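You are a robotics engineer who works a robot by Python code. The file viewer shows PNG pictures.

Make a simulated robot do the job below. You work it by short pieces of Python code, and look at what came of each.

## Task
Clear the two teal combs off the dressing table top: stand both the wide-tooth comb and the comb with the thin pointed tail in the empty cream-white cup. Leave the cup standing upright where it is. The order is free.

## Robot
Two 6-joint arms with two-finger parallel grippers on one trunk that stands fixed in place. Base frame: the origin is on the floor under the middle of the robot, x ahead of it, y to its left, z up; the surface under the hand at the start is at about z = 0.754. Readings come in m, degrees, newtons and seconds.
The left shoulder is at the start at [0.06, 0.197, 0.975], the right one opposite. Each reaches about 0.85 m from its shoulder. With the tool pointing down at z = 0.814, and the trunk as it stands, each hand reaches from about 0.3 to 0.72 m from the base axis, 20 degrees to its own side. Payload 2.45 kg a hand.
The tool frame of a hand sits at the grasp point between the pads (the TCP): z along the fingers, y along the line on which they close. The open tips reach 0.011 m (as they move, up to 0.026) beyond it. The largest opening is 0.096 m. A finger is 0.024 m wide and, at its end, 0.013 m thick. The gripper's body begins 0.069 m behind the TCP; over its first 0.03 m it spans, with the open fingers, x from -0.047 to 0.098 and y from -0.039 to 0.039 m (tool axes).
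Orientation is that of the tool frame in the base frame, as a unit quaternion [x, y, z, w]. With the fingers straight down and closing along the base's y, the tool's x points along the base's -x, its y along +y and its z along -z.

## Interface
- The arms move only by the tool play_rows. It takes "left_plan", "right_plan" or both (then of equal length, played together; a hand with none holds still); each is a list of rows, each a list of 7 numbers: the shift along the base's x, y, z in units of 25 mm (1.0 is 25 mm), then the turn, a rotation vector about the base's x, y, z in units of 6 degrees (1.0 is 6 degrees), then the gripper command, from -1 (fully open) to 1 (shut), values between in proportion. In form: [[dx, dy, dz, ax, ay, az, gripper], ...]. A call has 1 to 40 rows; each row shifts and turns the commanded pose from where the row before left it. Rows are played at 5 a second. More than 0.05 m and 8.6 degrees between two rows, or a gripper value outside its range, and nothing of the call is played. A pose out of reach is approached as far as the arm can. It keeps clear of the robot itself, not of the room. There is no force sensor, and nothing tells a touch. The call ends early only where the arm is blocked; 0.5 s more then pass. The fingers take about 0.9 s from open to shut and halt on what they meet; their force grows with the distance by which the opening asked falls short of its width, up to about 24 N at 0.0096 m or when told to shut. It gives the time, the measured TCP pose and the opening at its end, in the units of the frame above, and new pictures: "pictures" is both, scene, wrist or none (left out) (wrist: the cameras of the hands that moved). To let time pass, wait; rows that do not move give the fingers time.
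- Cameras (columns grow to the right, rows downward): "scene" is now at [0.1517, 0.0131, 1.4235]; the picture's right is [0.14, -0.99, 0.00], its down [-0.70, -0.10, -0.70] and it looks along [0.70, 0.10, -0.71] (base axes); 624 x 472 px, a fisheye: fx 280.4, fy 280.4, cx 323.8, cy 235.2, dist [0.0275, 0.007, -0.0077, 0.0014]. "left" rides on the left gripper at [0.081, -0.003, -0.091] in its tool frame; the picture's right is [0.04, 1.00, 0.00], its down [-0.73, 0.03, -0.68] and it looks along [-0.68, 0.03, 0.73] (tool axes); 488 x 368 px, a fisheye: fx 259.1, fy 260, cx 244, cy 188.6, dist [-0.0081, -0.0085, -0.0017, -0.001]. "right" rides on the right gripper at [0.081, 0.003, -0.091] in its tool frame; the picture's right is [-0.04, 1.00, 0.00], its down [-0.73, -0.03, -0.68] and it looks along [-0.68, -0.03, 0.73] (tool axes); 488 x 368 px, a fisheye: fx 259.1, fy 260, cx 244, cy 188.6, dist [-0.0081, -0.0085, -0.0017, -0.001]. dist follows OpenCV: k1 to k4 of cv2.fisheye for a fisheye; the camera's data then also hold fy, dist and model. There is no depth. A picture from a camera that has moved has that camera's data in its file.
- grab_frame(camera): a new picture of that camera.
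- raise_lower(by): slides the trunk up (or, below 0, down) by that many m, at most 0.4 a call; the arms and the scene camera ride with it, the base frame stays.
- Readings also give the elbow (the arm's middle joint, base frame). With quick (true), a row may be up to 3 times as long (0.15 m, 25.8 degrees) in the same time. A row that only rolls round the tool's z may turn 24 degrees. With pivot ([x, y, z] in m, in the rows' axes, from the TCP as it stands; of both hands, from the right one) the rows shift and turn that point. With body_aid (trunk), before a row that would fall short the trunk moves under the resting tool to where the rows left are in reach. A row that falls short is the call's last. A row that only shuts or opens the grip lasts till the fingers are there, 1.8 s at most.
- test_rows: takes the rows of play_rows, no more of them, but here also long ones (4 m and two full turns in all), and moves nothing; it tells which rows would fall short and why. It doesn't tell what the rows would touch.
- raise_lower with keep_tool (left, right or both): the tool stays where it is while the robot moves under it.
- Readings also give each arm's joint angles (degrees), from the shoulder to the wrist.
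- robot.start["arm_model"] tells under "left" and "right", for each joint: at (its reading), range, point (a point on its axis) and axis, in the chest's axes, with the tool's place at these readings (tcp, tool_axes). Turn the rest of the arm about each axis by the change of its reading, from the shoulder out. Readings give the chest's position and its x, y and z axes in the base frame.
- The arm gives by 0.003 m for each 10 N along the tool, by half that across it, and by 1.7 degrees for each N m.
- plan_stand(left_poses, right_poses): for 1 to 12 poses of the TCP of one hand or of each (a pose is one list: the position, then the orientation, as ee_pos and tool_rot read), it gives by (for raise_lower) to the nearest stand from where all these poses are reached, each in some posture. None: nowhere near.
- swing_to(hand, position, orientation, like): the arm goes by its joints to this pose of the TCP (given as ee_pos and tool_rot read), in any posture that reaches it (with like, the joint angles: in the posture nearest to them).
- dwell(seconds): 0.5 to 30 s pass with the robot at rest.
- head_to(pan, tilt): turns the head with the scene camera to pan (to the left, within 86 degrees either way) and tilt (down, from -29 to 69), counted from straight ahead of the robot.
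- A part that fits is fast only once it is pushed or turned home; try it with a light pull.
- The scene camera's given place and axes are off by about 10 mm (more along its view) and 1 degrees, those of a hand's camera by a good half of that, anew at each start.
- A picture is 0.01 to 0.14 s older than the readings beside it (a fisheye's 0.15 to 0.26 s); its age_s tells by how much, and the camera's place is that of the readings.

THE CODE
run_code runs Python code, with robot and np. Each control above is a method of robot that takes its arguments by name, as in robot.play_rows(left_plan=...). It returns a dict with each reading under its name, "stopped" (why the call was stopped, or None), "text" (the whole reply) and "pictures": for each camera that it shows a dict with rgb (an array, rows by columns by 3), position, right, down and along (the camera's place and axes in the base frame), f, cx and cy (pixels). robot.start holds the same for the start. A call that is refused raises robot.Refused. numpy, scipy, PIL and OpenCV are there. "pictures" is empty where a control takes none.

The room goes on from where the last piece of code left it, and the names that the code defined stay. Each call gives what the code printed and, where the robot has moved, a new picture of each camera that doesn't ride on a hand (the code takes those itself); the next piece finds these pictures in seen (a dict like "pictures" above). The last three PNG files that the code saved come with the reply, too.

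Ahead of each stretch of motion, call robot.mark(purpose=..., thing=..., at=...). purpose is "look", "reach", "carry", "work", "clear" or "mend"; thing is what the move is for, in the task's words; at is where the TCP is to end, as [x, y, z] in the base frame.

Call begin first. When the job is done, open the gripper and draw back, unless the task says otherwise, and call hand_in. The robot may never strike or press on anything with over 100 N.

Request:
begin()

```text
The code runs in /workdir/runs/start0.
time: 0.0
left_ee_pos: [0.3968, 0.4437, 1.1106]
left_tool_rot: [0.0, 1.0, 0.0, 0.0]
left_opening: 0.0962
left_joint angles: [17.8, 8.1, 0.0, 69.6, -19.1, 95.6, -20.9]
left_elbow: [0.1378, 0.3329, 1.2729]
right_ee_pos: [0.4395, 0.0142, 1.0927]
right_tool_rot: [0.0, 1.0, 0.0, 0.0]
right_opening: 0.0961
right_joint angles: [-39.8, 31.5, 0.0, 69.3, -15.3, 92.2, 41.0]
right_elbow: [0.2167, -0.1674, 1.2725]
trunk travel left (down, up): [-0.45, 0.14]
chest position: [0.0021, 0.001, 0.9729]
chest axes: [[1.0, 0.0, -0.0005], [0.0, 1.0, 0.0], [0.0005, 0.0, 1.0]]
head pan, tilt: [8.1, 45.1]
at 0 s; pictures: scene
```

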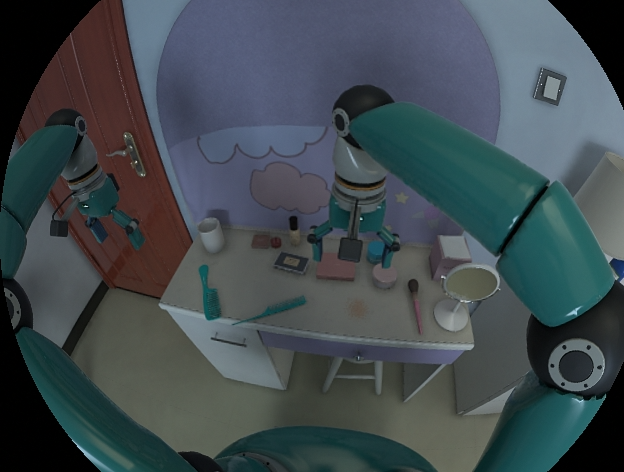

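```python
import numpy as np, cv2
from PIL import Image
print(robot.start.keys())
print(robot.start['arm_model'])
pics={}
for c in ['scene','left','right']:
    r=robot.grab_frame(camera=c)
    p=r['pictures'][c]; pics[c]=p
    print(c,{k:v for k,v in p.items() if k!='rgb'})
    Image.fromarray(p['rgb']).save(c+'0.png')
im=Image.fromarray(pics['scene']['rgb']).crop((150,190,350,350)).resize((1200,960),Image.BICUBIC); im.save('z.png')
```

```text
dict_keys(['stopped', 'text', 'time', 'left_ee_pos', 'left_tool_rot', 'left_opening', 'left_joint angles', 'left_elbow', 'right_ee_pos', 'right_tool_rot', 'right_opening', 'right_joint angles', 'right_elbow', 'trunk travel left (down, up)', 'chest position', 'chest axes', 'head pan, tilt', 'pictures', 'arm_model'])
{'left': {'at': [17.85, 8.08, 0.0, 69.62, -19.14, 95.58, -20.86], 'range': [[-129.0, 129.0], [-84.0, 118.0], [0.0, 0.0], [2.0, 147.0], [-164.0, 164.0], [-115.0, 115.0], [-172.0, 172.0]], 'point': [[0.0596, 0.1429, -0.147], [0.0595, 0.1972, 0.0015], [0.0729, 0.2353, 0.0935], [0.1376, 0.3328, 0.2996], [0.2153, 0.3748, 0.3419], [0.3956, 0.4435, 0.3609], [0.3957, 0.4435, 0.2909]], 'axis': [[-0.0005, 0.3429, 0.9394], [-0.3063, 0.8942, -0.3265], [0.0, 0.0, 0.0], [-0.3063, 0.8942, -0.3265], [-0.93, -0.3543, -0.0979], [-0.356, 0.9345, -0.0003], [-0.0008, 0.0, 1.0]], 'slides': [False, False, False, False, False, False, False], 'tcp': [0.3958, 0.4435, 0.1393], 'tool_axes': [[-1.0, 0.0001, -0.0008], [0.0001, 1.0, 0.0], [0.0008, 0.0, -1.0]]}, 'right': {'at': [-39.82, 31.51, 0.0, 69.33, -15.27, 92.23, 40.98], 'range': [[-129.0, 129.0], [-84.0, 118.0], [0.0, 0.0], [2.0, 147.0], [-164.0, 164.0], [-115.0, 115.0], [-172.0, 172.0]], 'point': [[0.0596, -0.143, -0.147], [0.0595, -0.1972, 0.0015], [0.0998, -0.195, 0.0935], [0.217, -0.1653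, 0.2974], [0.291, -0.1134, 0.3352], [0.4372, 0.0137, 0.3428], [0.4373, 0.0137, 0.2728]], 'axis': [[0.0005, 0.3429, -0.9394], [-0.6406, 0.7214, 0.2631], [0.0, 0.0, 0.0], [-0.6406, 0.7214, 0.2631], [0.7543, 0.6554, 0.0393], [-0.6559, 0.7549, -0.0001], [0.0004, 0.0002, -1.0]], 'slides': [False, False, False, False, False, False, False], 'tcp': [0.4373, 0.0138, 0.1212], 'tool_axes': [[-1.0, -0.0001, -0.0004], [-0.0001, 1.0, 0.0002], [0.0004, 0.0002, -1.0]]}}
scene {'position': array([0.1517, 0.0131, 1.4235]), 'right': array([ 0.1416, -0.9899,  0.    ]), 'down': array([-0.7021, -0.1004, -0.705 ]), 'along': array([ 0.6979,  0.0998, -0.7092]), 'f': 280.4, 'cx': 323.8, 'cy': 235.2, 'fy': 280.4, 'dist': array([ 0.0275,  0.007 , -0.0077,  0.0014]), 'model': 'fisheye', 'age_s': 0.183}
left {'position': array([0.3152, 0.4398, 1.2014]), 'right': array([-4.100e-02,  9.992e-01, -4.000e-04]), 'down': array([0.7336, 0.0303, 0.6789]), 'along': array([ 0.6784,  0.0276, -0.7342]), 'f': 259.1, 'cx': 244.0, 'cy': 188.6, 'fy': 260.0, 'dist': array([-0.0081, -0.0085, -0.0017, -0.001 ]), 'model': 'fisheye', 'age_s': 0.197}
right {'position': array([0.3544, 0.0174, 1.1829]), 'right': array([3.900e-02, 9.992e-01, 5.000e-04]), 'down': array([ 0.7352, -0.0291,  0.6772]), 'along': array([ 0.6767, -0.0261, -0.7358]), 'f': 259.1, 'cx': 244.0, 'cy': 188.6, 'fy': 260.0, 'dist': array([-0.0081, -0.0085, -0.0017, -0.001 ]), 'model': 'fisheye', 'age_s': 0.233}
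at 0 s; pictures: left0.png, right0.png, z.png
```

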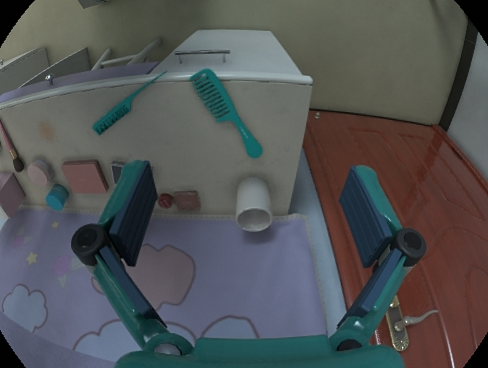

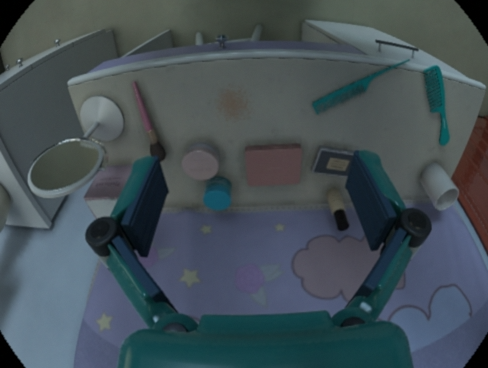

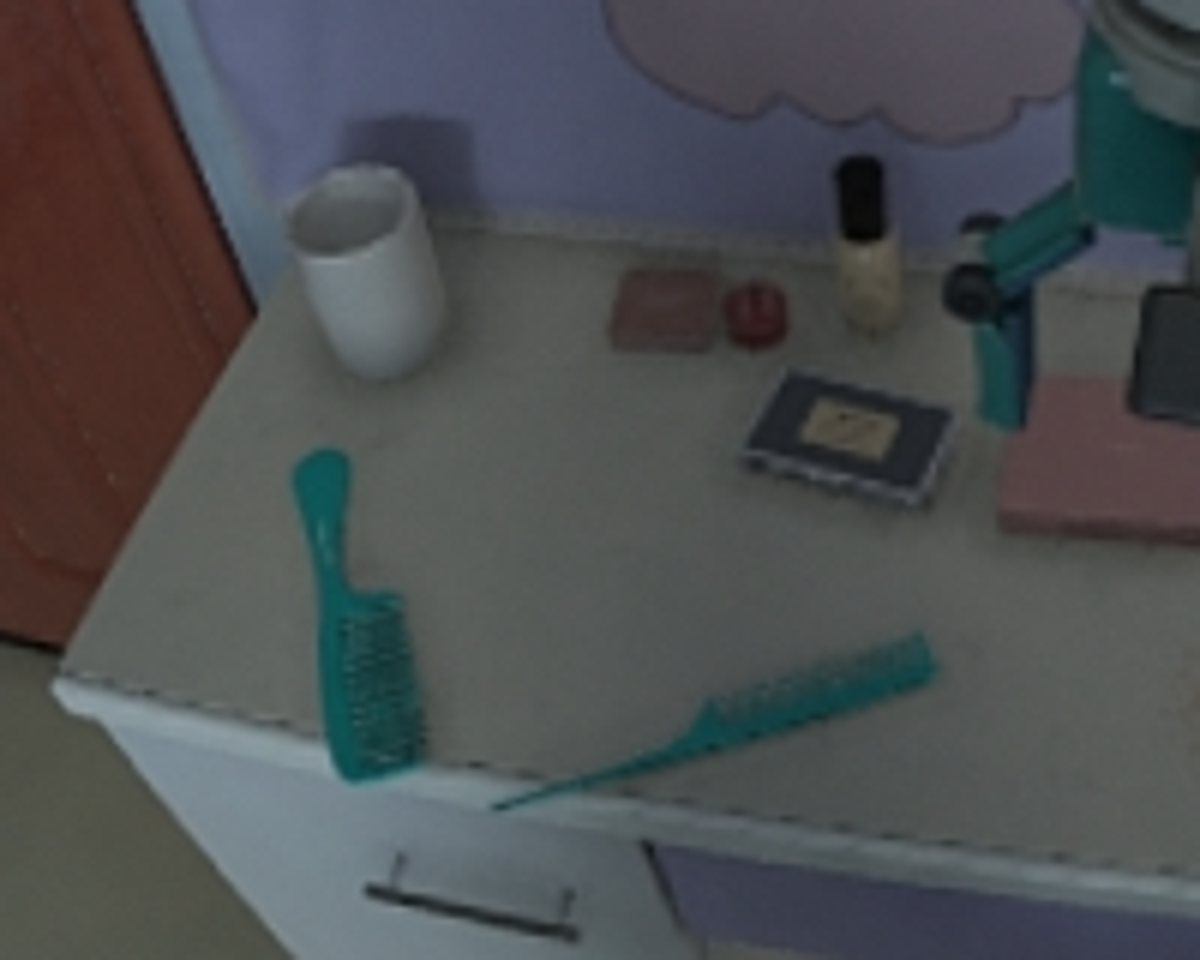

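```python
from scipy.spatial.transform import Rotation as Rot
def proj(p,X):
    X=np.asarray(X,float); d=X-p['position']
    x=d@p['right']; y=d@p['down']; z=d@p['along']
    r=np.hypot(x,y); th=np.arctan2(r,z); k=p['dist']
    td=th*(1+k[0]*th**2+k[1]*th**4+k[2]*th**6+k[3]*th**8)
    s=td/np.maximum(r,1e-9)
    return np.stack([p['cx']+p['f']*x*s,p['cy']+p['fy']*y*s],-1)
def ray(p,uv):
    a=(uv[0]-p['cx'])/p['f']; b=(uv[1]-p['cy'])/p['fy']; td=np.hypot(a,b); k=p['dist']; th=td
    for i in range(20): th=td/(1+k[0]*th**2+k[1]*th**4+k[2]*th**6+k[3]*th**8)
    s=np.sin(th)/max(td,1e-9)
    d=p['right']*a*s+p['down']*b*s+p['along']*np.cos(th)
    return d/np.linalg.norm(d)
def onz(p,uv,z=0.754):
    d=ray(p,uv); return p['position']+d*(z-p['position'][2])/d[2]
def tri(lst):
    A=np.zeros((3,3));b=np.zeros(3)
    for p,uv in lst:
        d=ray(p,uv);M=np.eye(3)-np.outer(d,d);A+=M;b+=M@p['position']
    X=np.linalg.solve(A,b)
    return X,[np.round(proj(p,X)-uv,1) for p,uv in lst]
def grab(c,n=1):
    ps=[robot.grab_frame(camera=c)['pictures'][c] for i in range(n)]
    p=dict(ps[-1]); p['rgb']=np.mean([q['rgb'].astype(float) for q in ps],0).round().astype(np.uint8); return p
def ortho(p,xr,yr,z=0.754,res=0.0005,name=None,gain=1.3,step=0.05):
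    xs=np.arange(xr[1],xr[0],-res); ys=np.arange(yr[1],yr[0],-res)
    X,Y=np.meshgrid(xs,ys,indexing='ij'); uv=proj(p,np.stack([X,Y,np.full_like(X,z)],-1)).astype(np.float32)
    im=cv2.remap(p['rgb'],uv[...,0],uv[...,1],cv2.INTER_CUBIC)
    im=np.clip(im*gain,0,255).astype(np.uint8)
    if step:
      for x in np.arange(np.ceil(xr[0]/step)*step,xr[1],step):
        r=int(round((xr[1]-x)/res)); im[min(r,im.shape[0]-1),::4]=(255,255,0); cv2.putText(im,'%.2f'%x,(2,r-2),0,0.45,(255,255,0),1)
      for y in np.arange(np.ceil(yr[0]/step)*step,yr[1],step):
        c=int(round((yr[1]-y)/res)); im[::4,min(c,im.shape[1]-1)]=(255,255,0); cv2.putText(im,'%.2f'%y,(c+2,12),0,0.45,(255,255,0),1)
    if name: Image.fromarray(im).save(name)
    return im
def crop(p,box,s,name,gain=1.3):
    im=Image.fromarray(np.clip(p['rgb']*gain,0,255).astype(np.uint8)).crop(box); im=im.resize((im.width*s,im.height*s),Image.BICUBIC); im.save(name)
for c in pics:
    pics[c]=grab(c,5)
    ortho(pics[c],(0.35,0.8),(0.05,0.6),name='o_'+c+'.png')
```

```text
at 0 s; pictures: o_scene.png, o_left.png, o_right.png
```

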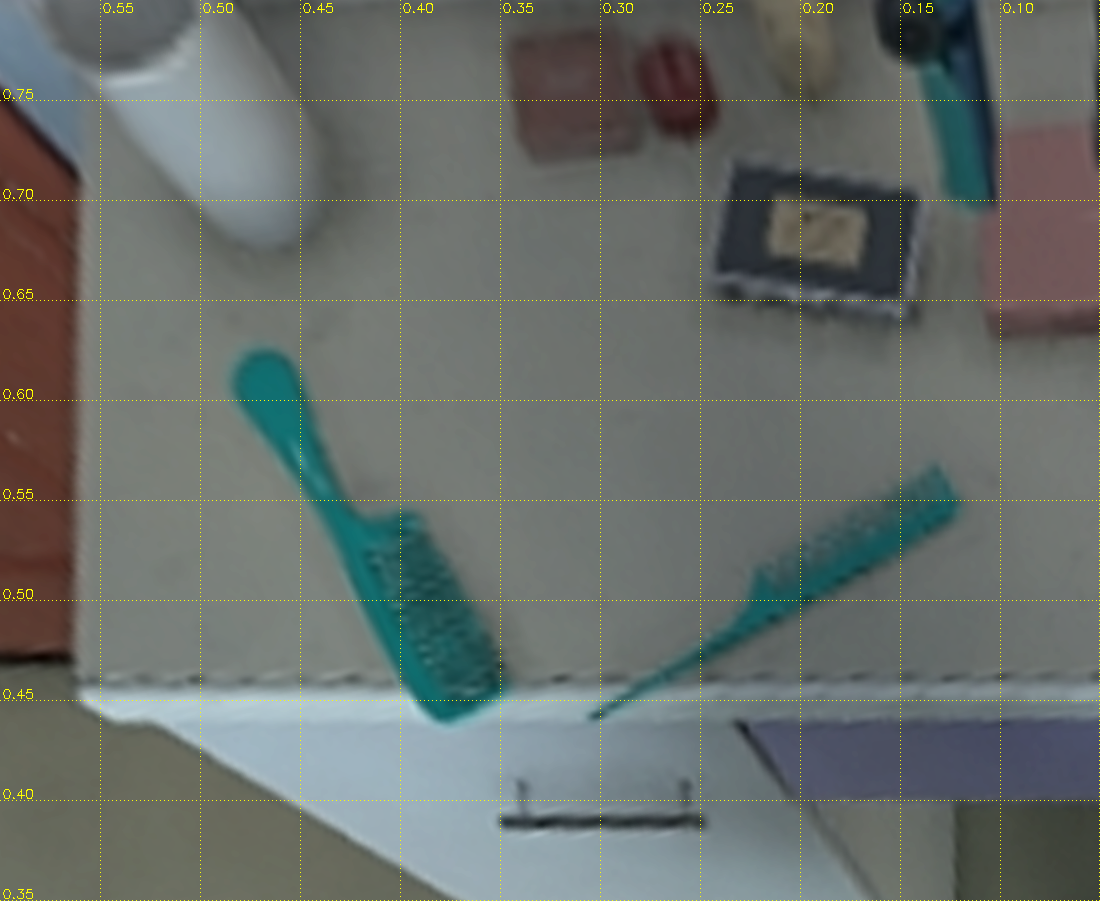

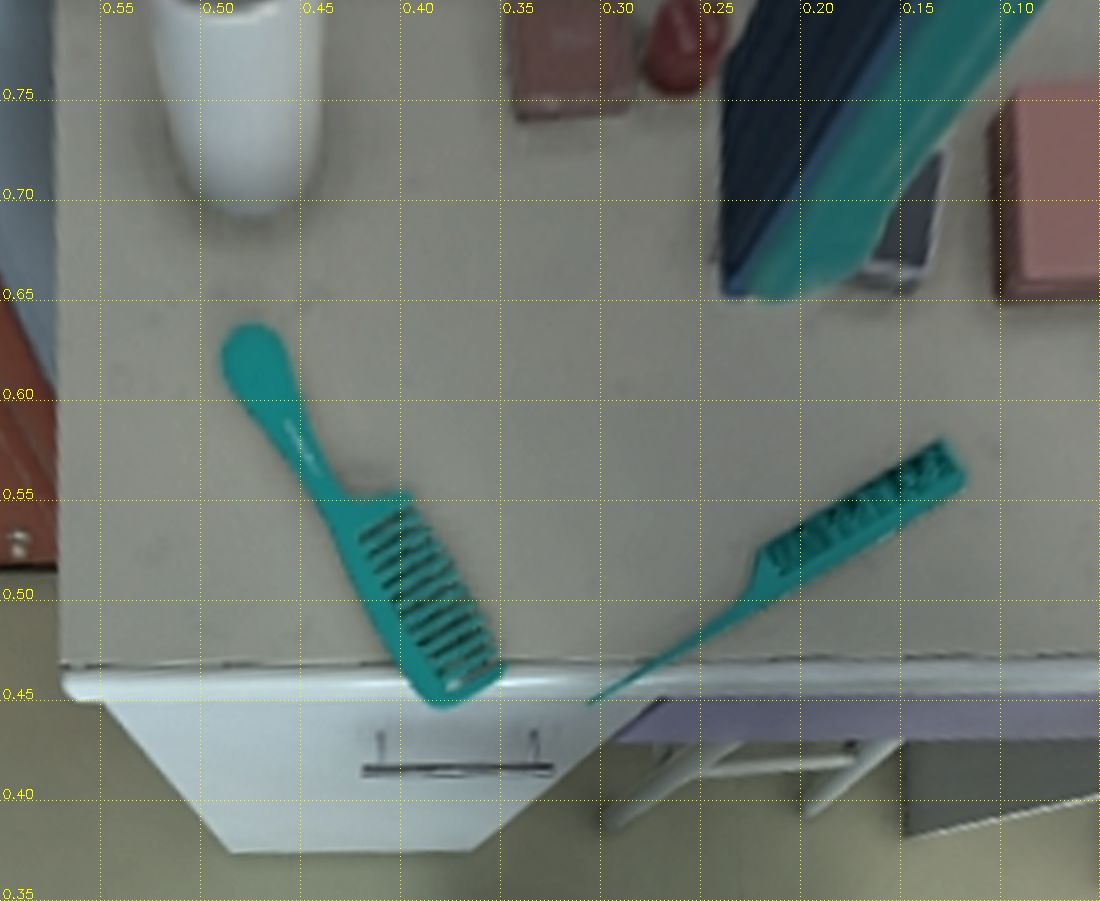

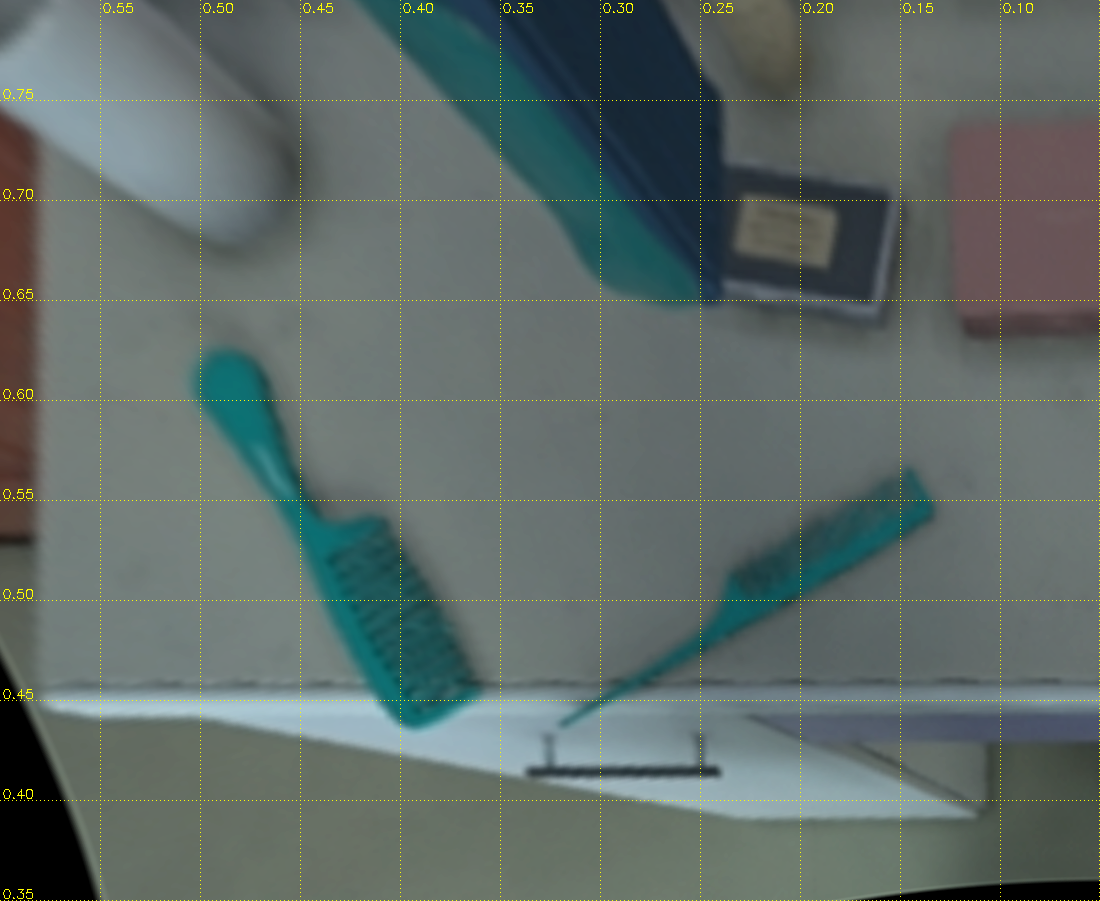

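```python
crop(pics['scene'],(185,205,240,265),16,'c_s.png',1.5)
crop(pics['left'],(220,170,290,240),14,'c_l.png',1.3)
crop(pics['right'],(410,150,475,220),14,'c_r.png',1.4)
```

```text
at 0 s; pictures: c_s.png, c_l.png, c_r.png
```

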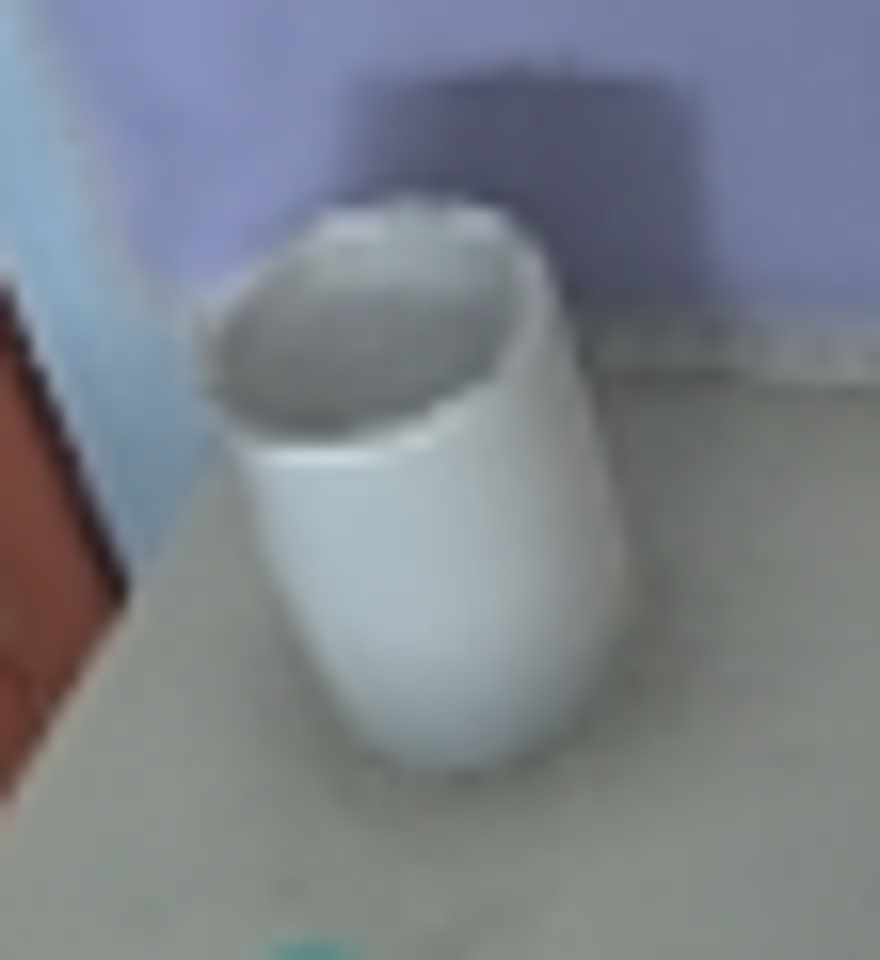

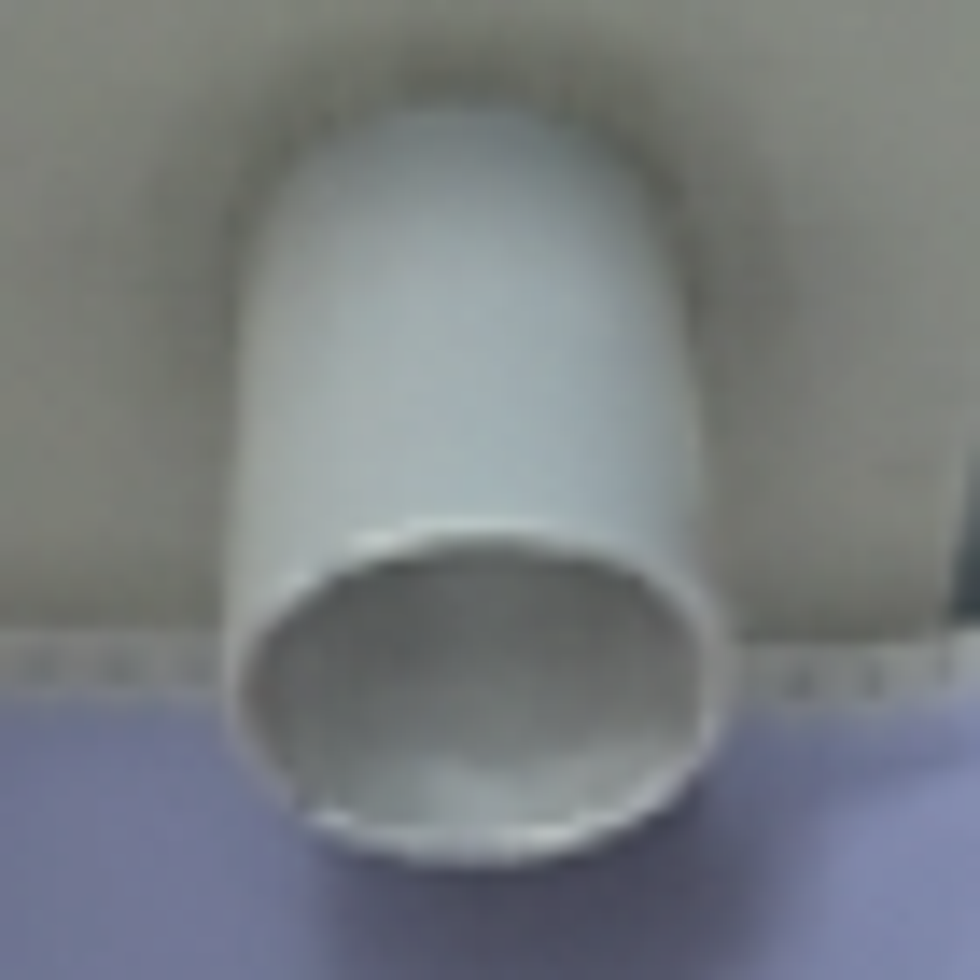

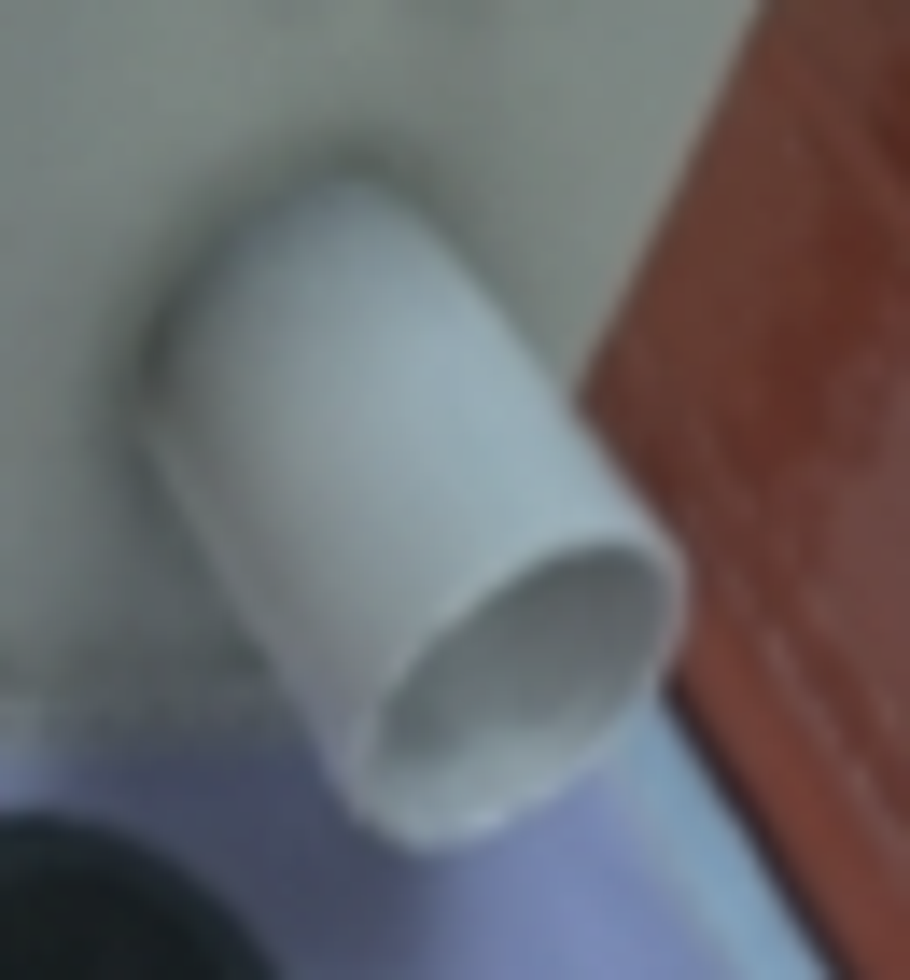

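```python
from scipy.optimize import least_squares
def o2uv(p,cr,xr=(0.35,0.8),yr=(0.05,0.6),res=0.0005,z=0.754):
    return proj(p,[xr[1]-cr[1]*res,yr[1]-cr[0]*res,z])
F={'scene':[(591,717),(937,465),(963,508),(266,383),(415,512),(508,690),(80,683),(530,162),(915,322)],
'left':[(587,704),(945,439),(968,483),(254,357),(408,491),(506,673),(60,666),(516,122),(912,294)],
'right':[(560,725),(912,468),(936,511),(229,383),(384,517),(482,692),(42,684),None,(886,326)]}
UV={c:[None if f is None else o2uv(pics[c],f) for f in F[c]] for c in F}
rim={'scene':(185+372/16-.5,205+330/16-.5),'left':(220+478/14-.5,170+692/14-.5),'right':(410+517/14-.5,150+692/14-.5)}
def adj(p,v):
    q=dict(p); R=Rot.from_rotvec(v[3:6]).as_matrix(); q['position']=p['position']+v[:3]
    for k in ['right','down','along']: q[k]=R@p[k]
    return q
cs=['scene','left','right']; n=9
def res(v):
    out=[]
    for i,c in enumerate(cs):
        w=v[6*i:6*i+6]; q=adj(pics[c],w); s=1 if c=='scene' else .55
        out+=list(w[:3]/(0.006*s))+list(w[3:]/(np.radians(0.6)*s))
        for j in range(n):
            if UV[c][j] is not None: out+=list((proj(q,[v[18+2*j],v[19+2*j],0.757 if j<6 else .754])-UV[c][j])/0.5)
        out+=list((proj(q,v[-3:])-rim[c])/0.5)
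    return np.array(out)
v0=np.r_[np.zeros(18),np.concatenate([onz(pics['left'],u)[:2] for u in UV['left']]),0.72,0.47,0.85]
s=least_squares(res,v0); v=s.x
print(s.cost); print(v[:18].reshape(3,6).round(4)); print(v[18:-3].reshape(-1,2).round(4)); print('rim',v[-3:])
ql=adj(pics['left'],v[6:12])
for px in [(222,692),(735,692),(240,692),(710,692),(478,520),(478,866)]:
    print(onz(ql,(220+px[0]/14-.5,170+px[1]/14-.5),v[-1]).round(4))
print('foot',onz(ql,(220+460/14-.5,170+103/14-.5)), 'back edge',onz(ql,(220+850/14-.5,170+645/14-.5)))

M=robot.start['arm_model']['left']
def fk(q,M=M,chest=np.array([0.0021,0.001,0.9729]),pts=False):
    R=np.eye(3);t=np.zeros(3);P=[]
    for i in range(7):
        a=np.array(M['axis'][i]);p=np.array(M['point'][i]); P.append(R@p+t+chest)
        if i==2: continue
        Ri=Rot.from_rotvec(a/np.linalg.norm(a)*np.radians(q[i]-M['at'][i])).as_matrix()
        t=t+R@(p-Ri@p);R=R@Ri
    o=(R@np.array(M['tcp'])+t+chest,R@np.array(M['tool_axes']).T)
    return o+(np.array(P),) if pts else o
rg=np.array(M['range']);idx=[0,1,3,4,5,6]
def ik(pos,R,q0,M=M,chest=np.array([0.0021,0.001,0.9729])):
    def f(x):
        q=np.zeros(7);q[idx]=x;p,Rr=fk(q,M,chest)
        return np.r_[(p-pos)*10,Rot.from_matrix(Rr@R.T).as_rotvec()]
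    s=least_squares(f,np.clip(np.array(q0,float)[idx],rg[idx,0]+.01,rg[idx,1]-.01),bounds=(rg[idx,0],rg[idx,1]))
    q=np.zeros(7);q[idx]=s.x;return q,np.linalg.norm(s.fun)
def allik(pos,R,n=25,**kw):
    rs=np.random.RandomState(0);out=[]
    for i in range(n):
        q,e=ik(pos,R,rs.uniform(rg[:,0],rg[:,1]),**kw)
        if e<2e-3 and not any(np.abs(q-o).max()<2 for o in out): out.append(q)
    return out
def frame(x,z):
    x=np.array(x,float);z=np.array(z,float);z/=np.linalg.norm(z);x-=z*(x@z);x/=np.linalg.norm(x);return np.c_[x,np.cross(z,x),z]
def hd(a): return np.array([np.cos(np.radians(a)),np.sin(np.radians(a)),0])
np.set_printoptions(suppress=True,precision=4,linewidth=150)
for nm,p,a in [('wide',[0.49,0.39,0.78],29),('tail',[0.535,0.17,0.78],122)]:
    for sg in [1,-1]:
        print(nm,'-x toward handle' if sg==1 else '+x toward handle',[o.round(0) for o in allik(np.array(p),frame(-sg*hd(a),[0,0,-1]))])
for yaw in [0,23,50,80]:
  for sg in [1,-1]:
    for z in [0.92,1.04]:
        print(yaw,'cam up' if sg==1 else 'cam down',z,[o.round(0) for o in allik(np.array([0.715,0.475,z]),frame([0,0,sg],hd(yaw)),n=14)])
```

```text
8.51971447247885
[[-0.0025  0.0017  0.0001  0.0071 -0.0057  0.0034]
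 [-0.0018  0.0018 -0.0034  0.0057  0.0072 -0.002 ]
 [ 0.0025 -0.0023  0.0011 -0.005  -0.0022 -0.0007]]
[[0.4408 0.3129]
 [0.5687 0.1388]
 [0.5473 0.1268]
 [0.6104 0.4764]
 [0.5446 0.4007]
 [0.4561 0.3527]
 [0.4611 0.5728]
 [0.7262 0.347 ]
 [0.6417 0.1524]]
rim [0.71668283 0.47910789 0.84782414]
[0.7171 0.4415 0.8478]
[0.715  0.5172 0.8478]
[0.717  0.4442 0.8478]
[0.715  0.5135 0.8478]
[0.6793 0.4767 0.8478]
[0.7571 0.4819 0.8478]
foot [0.6819432  0.47712818 0.754     ] back edge [0.8089569  0.55744046 0.754     ]
wide -x toward handle [array([ 22.,  35.,   0.,  96., -27.,  44.,  26.]), array([  22.,   35.,    0.,   96.,  153.,  -44., -154.])]
wide +x toward handle [array([  22.,   35.,    0.,   96.,  -27.,   44., -154.]), array([ 22.,  35.,   0.,  96., 153., -44.,  26.])]
tail -x toward handle [array([ -4.,  45.,   0.,  94., -29.,  46., 147.]), array([ -4.,  45.,   0.,  94., 151., -46., -33.])]
tail +x toward handle [array([ -4.,  45.,   0.,  94., -29.,  46., -33.]), array([ -4.,  45.,   0.,  94., 151., -46., 147.])]
0 cam up 0.92 [array([  33.,   48.,    0.,   82.,  -45.,  -50., -167.]), array([ 33.,  48.,   0.,  82., 135.,  50.,  13.])]
0 cam up 1.04 [array([  29.,   35.,    0.,   81.,  -51.,  -38., -156.]), array([ 29.,  35.,   0.,  81., 129.,  38.,  24.])]
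0 cam down 0.92 [array([ 33.,  48.,   0.,  82., -45., -50.,  13.]), array([  33.,   48.,    0.,   82.,  135.,   50., -167.])]
0 cam down 1.04 [array([  29.,   35.,    0.,   81.,  129.,   38., -156.]), array([ 29.,  35.,   0.,  81., -51., -38.,  24.])]
23 cam up 0.92 [array([ 24.,  48.,   0.,  90.,  -2., -55., 163.])]
23 cam up 1.04 [array([ 19.,  35.,   0.,  89.,   4., -42., 158.])]
23 cam down 0.92 [array([ 24.,  48.,   0.,  90.,  -2., -55., -17.])]
23 cam down 1.04 [array([ 19.,  35.,   0.,  89.,   4., -42., -22.])]
50 cam up 0.92 [array([  13.,   56.,    0.,   79., -143.,   68.,  -40.]), array([ 13.,  56.,   0.,  79.,  37., -68., 140.])]
50 cam up 1.04 [array([   9.,   43.,    0.,   78., -135.,   60.,  -52.]), array([  9.,  43.,   0.,  78.,  45., -60., 128.])]
50 cam down 0.92 [array([  13.,   56.,    0.,   79., -143.,   68.,  140.]), array([ 13.,  56.,   0.,  79.,  37., -68., -40.])]
50 cam down 1.04 [array([   9.,   43.,    0.,   78., -135.,   60.,  128.]), array([  9.,  43.,   0.,  78.,  45., -60., -52.])]
80 cam up 0.92 [array([   7.,   81.,    0.,   26., -114.,   80.,  -71.]), array([  7.,  81.,   0.,  26.,  66., -80., 108.])]
80 cam up 1.04 [array([   3.,   71.,    0.,   24., -111.,   79.,  -84.]), array([  3.,  71.,   0.,  24.,  69., -79.,  96.])]
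80 cam down 0.92 [array([   7.,   81.,    0.,   26., -114.,   80.,  109.]), array([  7.,  81.,   0.,  26.,  66., -80., -72.])]
80 cam down 1.04 [array([   3.,   71.,    0.,   24., -111.,   79.,   96.]), array([  3.,  71.,   0.,  24.,  69., -79., -84.])]
at 0 s; pictures: none, as the robot has not moved
```

```python
def ortho2(p,c,ang,half=(0.13,0.06),z=0.757,res=0.00025,name=None,gain=1.3,step=0.02):
    u=hd(ang);w=hd(ang+90)
    a=np.arange(-half[0],half[0],res);b=np.arange(half[1],-half[1],-res)
    A,B=np.meshgrid(a,b); X=np.array([c[0],c[1],z])+A[...,None]*u+B[...,None]*w
    uv=proj(p,X).astype(np.float32); im=np.clip(cv2.remap(p['rgb'],uv[...,0],uv[...,1],cv2.INTER_CUBIC)*gain,0,255).astype(np.uint8)
    raw=im.copy()
    for x in np.arange(-0.2,0.2001,step):
        k=int(round((x+half[0])/res))
        if 0<=k<im.shape[1]: im[::5,k]=(255,255,0); cv2.putText(im,'%d'%round(x*1000),(k+2,12),0,0.4,(255,255,0),1)
        k=int(round((half[1]-x)/res))
        if 0<=k<im.shape[0]: im[k,::5]=(255,255,0); cv2.putText(im,'%d'%round(x*1000),(2,k-2),0,0.4,(255,255,0),1)
    if name: Image.fromarray(im).save(name)
    return raw,a,b
ortho2(ql,(0.505,0.404),28.5,half=(0.16,0.06),name='a.png')
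ortho2(ql,(0.535,0.17),124,half=(0.19,0.06),name='b.png')
crop(pics['left'],(60,140,440,300),4,'c.png',1.6)
```

```text
at 0 s; pictures: a.png, b.png, c.png
```

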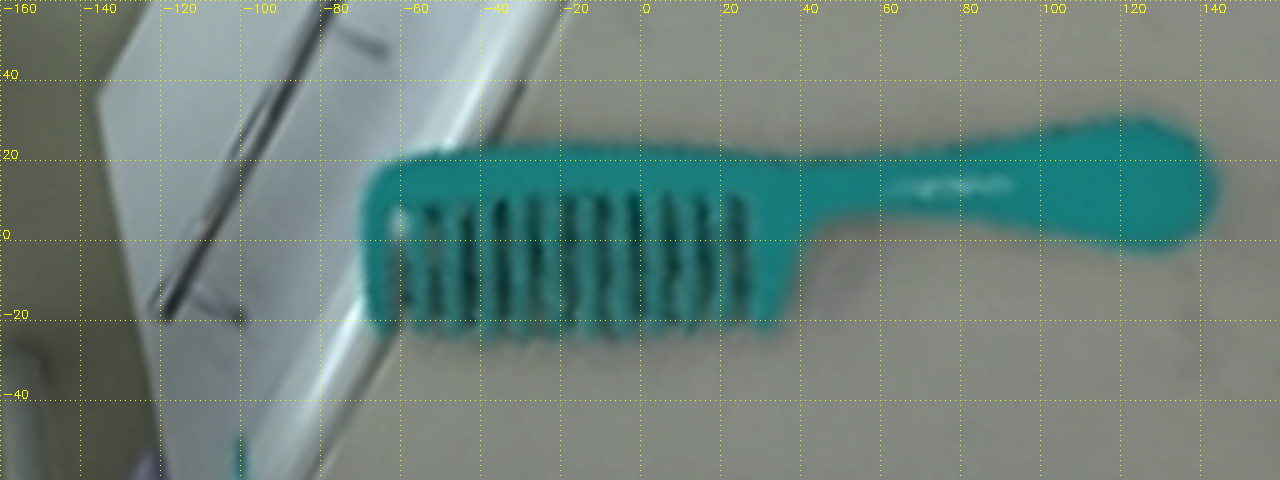

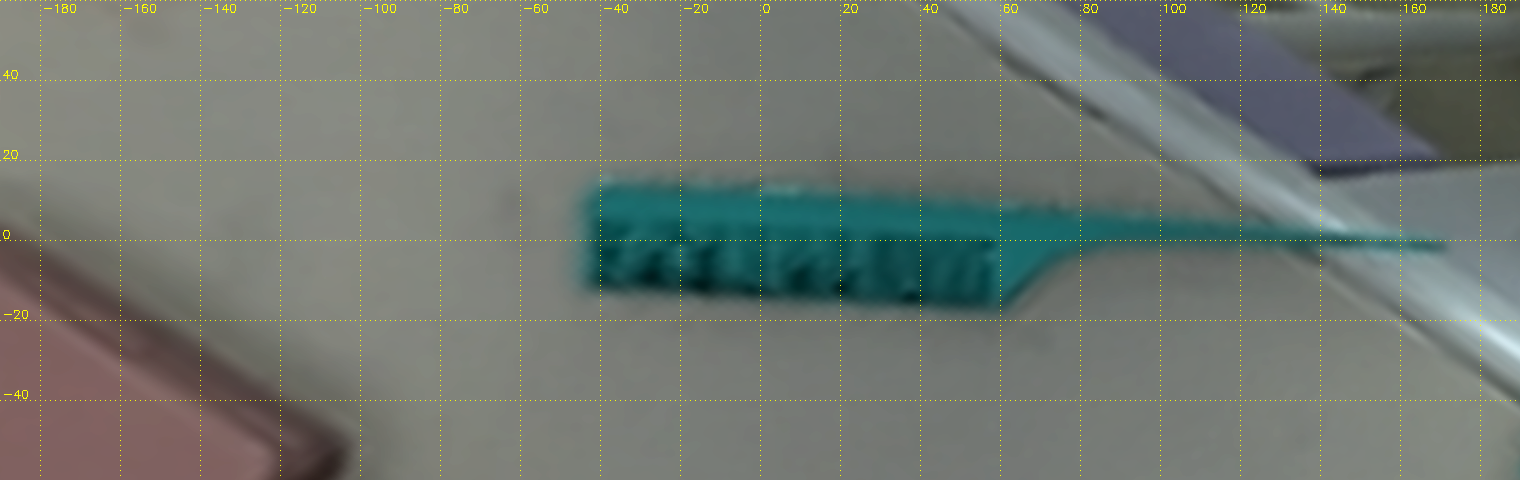

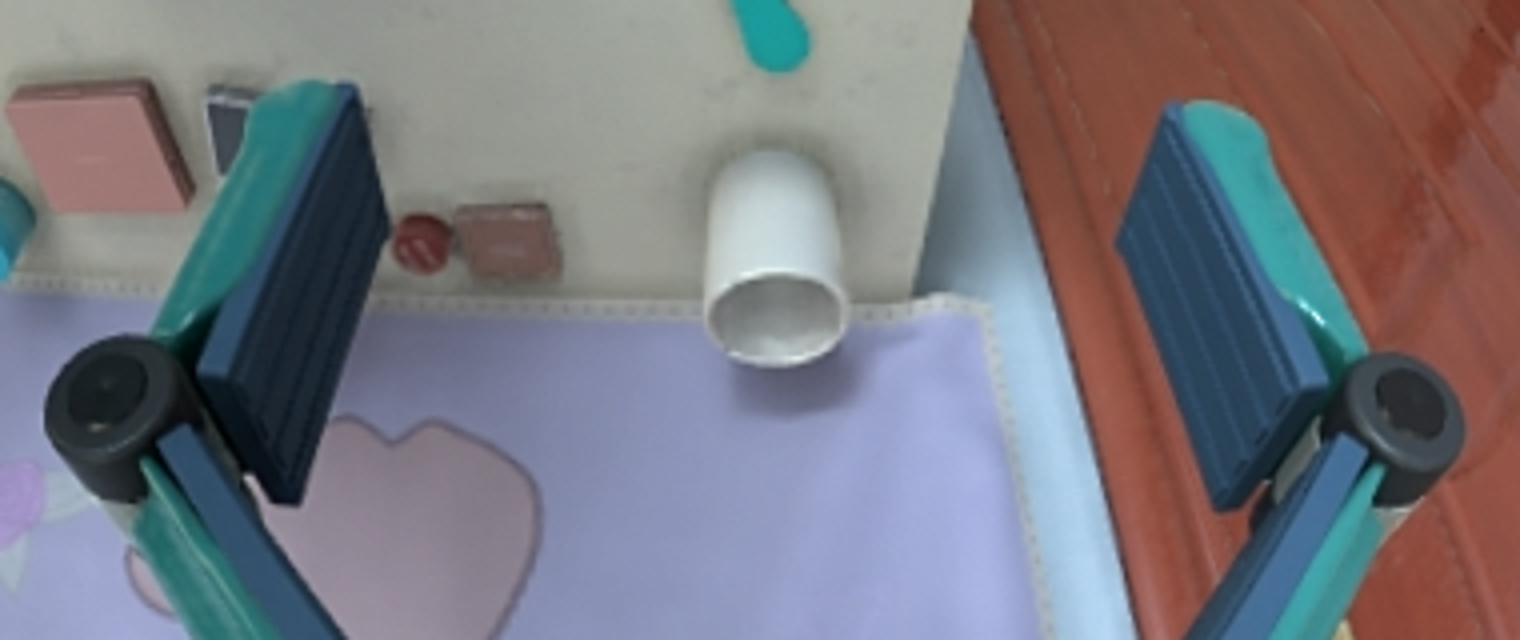

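```python
from scipy.spatial.transform import Slerp
cmd={'p':np.array(robot.start['left_ee_pos'],float),'R':Rot.from_quat(robot.start['left_tool_rot']).as_matrix(),'g':-1.0}
def gof(w): return 1-2*w/0.096
def ease(n):
    t=np.arange(1,n+1)/n; return 0.5*(t+ (3*t**2-2*t**3))
def seg(p0,R0,g0,p1,R1,g1,n,e=True):
    ts=ease(n) if e else np.arange(1,n+1)/n
    rv=Rot.from_matrix(R1@R0.T).as_rotvec()
    return [(p0+(np.array(p1)-p0)*t,Rot.from_rotvec(rv*t).as_matrix()@R0,g0+(g1-g0)*t) for t in ts]
def torows(poses):
    p,R=cmd['p'],cmd['R'];rows=[]
    for p1,R1,g in poses:
        rows.append([float(x) for x in list((p1-p)/0.025)+list(np.degrees(Rot.from_matrix(R1@R.T).as_rotvec())/6)+[np.clip(g,-1,1)]]);p,R=p1,R1
    return rows
def show(r):
    global last; last=r
    p=np.array(r['left_ee_pos']);R=Rot.from_quat(r['left_tool_rot']).as_matrix()
    print('t',r['time'],'stopped',r['stopped'],'pos',p,'err',(p-cmd['p']).round(4),'rot err',np.degrees(Rot.from_matrix(R@cmd['R'].T).as_rotvec()).round(2),'open',r['left_opening'],'q',r['left_joint angles'],'chest',r['chest position'])
def play(poses,**kw):
    r=robot.play_rows(left_plan=torows(poses),**kw)
    cmd['p'],cmd['R'],cmd['g']=poses[-1]
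    show(r); return r
def to(p,R,g,n,e=True): return seg(cmd['p'],cmd['R'],cmd['g'],np.array(p,float),R,g,n,e)
views=[(pics['left'],np.array(robot.start['left_ee_pos']),Rot.from_quat(robot.start['left_tool_rot']).as_matrix(),0.0962)]
def look(n=4):
    p=grab('left',n); views.append((p,np.array(last['left_ee_pos']),Rot.from_quat(last['left_tool_rot']).as_matrix(),last['left_opening'])); return p
R1=frame(-hd(29),[0,0,-1])
P=to([0.492,0.397,0.825],R1,gof(0.068),11)
print(robot.test_rows(left_plan=torows(P))['text'])
robot.mark(purpose='reach',thing='wide-tooth comb',at=[0.492,0.397,0.778])
r=play(P)
p1=look()
crop(p1,(0,0,488,368),3,'a.png',1.3)
ortho2(p1,(0.492,0.397),29,half=(0.17,0.06),name='b.png')
```

```text
every row is in reach
t 3.8 stopped None pos [0.4933 0.3974 0.8263] err [0.0013 0.0004 0.0013] rot err [-0.03  0.11 -0.04] open 0.0674 q [20.6, 31.5, 0.0, 92.1, -24.2, 51.8, 22.7] chest [0.0022, 0.001, 0.9729]
at 4 s; pictures: scene, a.png, b.png
```

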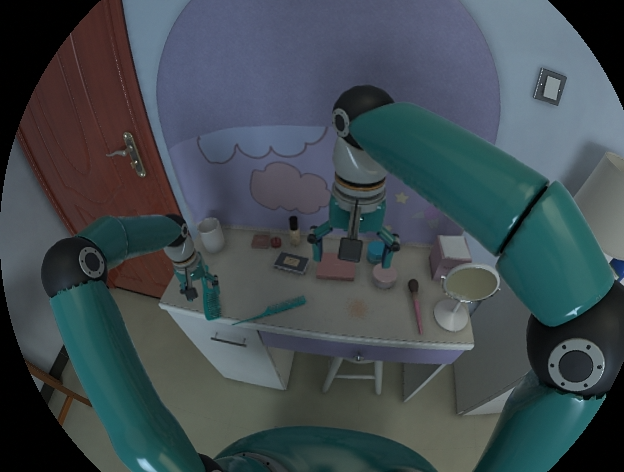

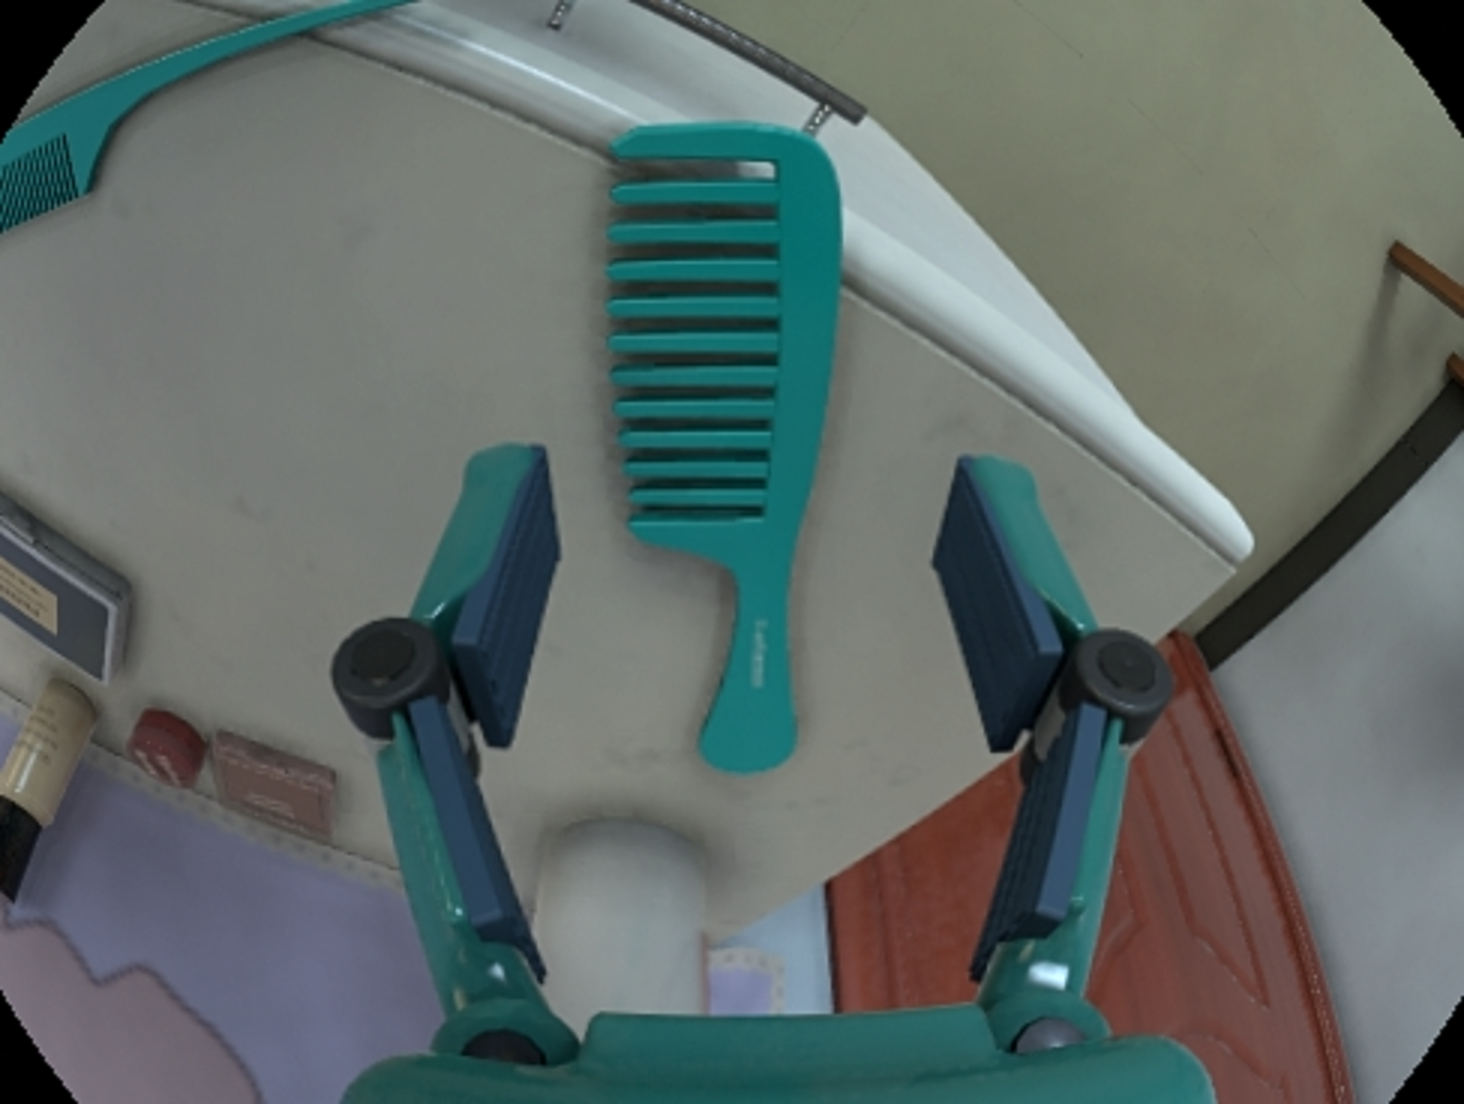

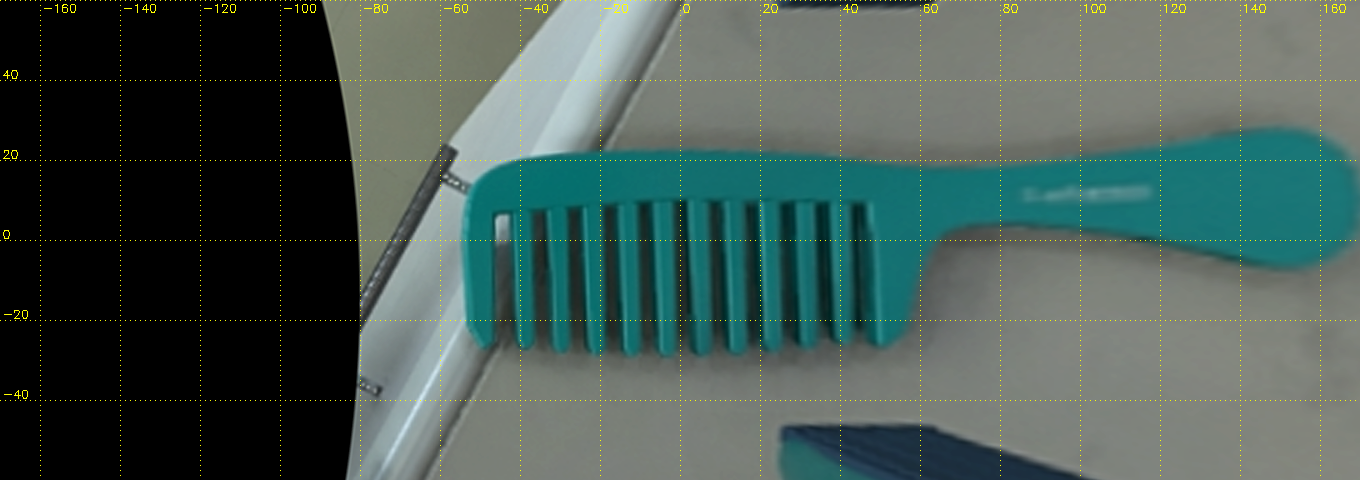

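```python
def tiles(p,cs,name,h=14,s=10,gain=1.6,cols=4):
    ims=[]
    for c in cs:
        x0,y0=int(round(c[0]))-h,int(round(c[1]))-h
        im=np.array(Image.fromarray(np.clip(p['rgb']*gain,0,255).astype(np.uint8)).crop((x0,y0,x0+2*h,y0+2*h)).resize((2*h*s,2*h*s),Image.BICUBIC))
        u=int((c[0]-x0+.5)*s);v=int((c[1]-y0+.5)*s); cv2.circle(im,(u,v),2,(255,0,0),-1); cv2.putText(im,'%.1f,%.1f'%tuple(c),(3,14),0,0.5,(255,255,0),1); im[0,:]=0; im[:,0]=0
        ims.append(im)
    while len(ims)%cols: ims.append(np.zeros_like(ims[0]))
    Image.fromarray(np.vstack([np.hstack(ims[i:i+cols]) for i in range(0,len(ims),cols)])).save(name)
pad0=np.array([(357,86),(390,233),(218,377),(300,505),(1166,103),(1116,243),(1303,390),(1215,510)])/4+[60-.5,140-.5]
pad1=np.array([(545,447),(561,556),(475,646),(510,748),(958,457),(933,564),(1040,654),(991,751)])/3-.5
tiles(pics['left'],pad0,'a.png');tiles(p1,pad1,'b.png')
crop(pics['left'],(80,50,330,230),6,'c.png',1.4)
```

```text
at 4 s; pictures: a.png, b.png, c.png
```

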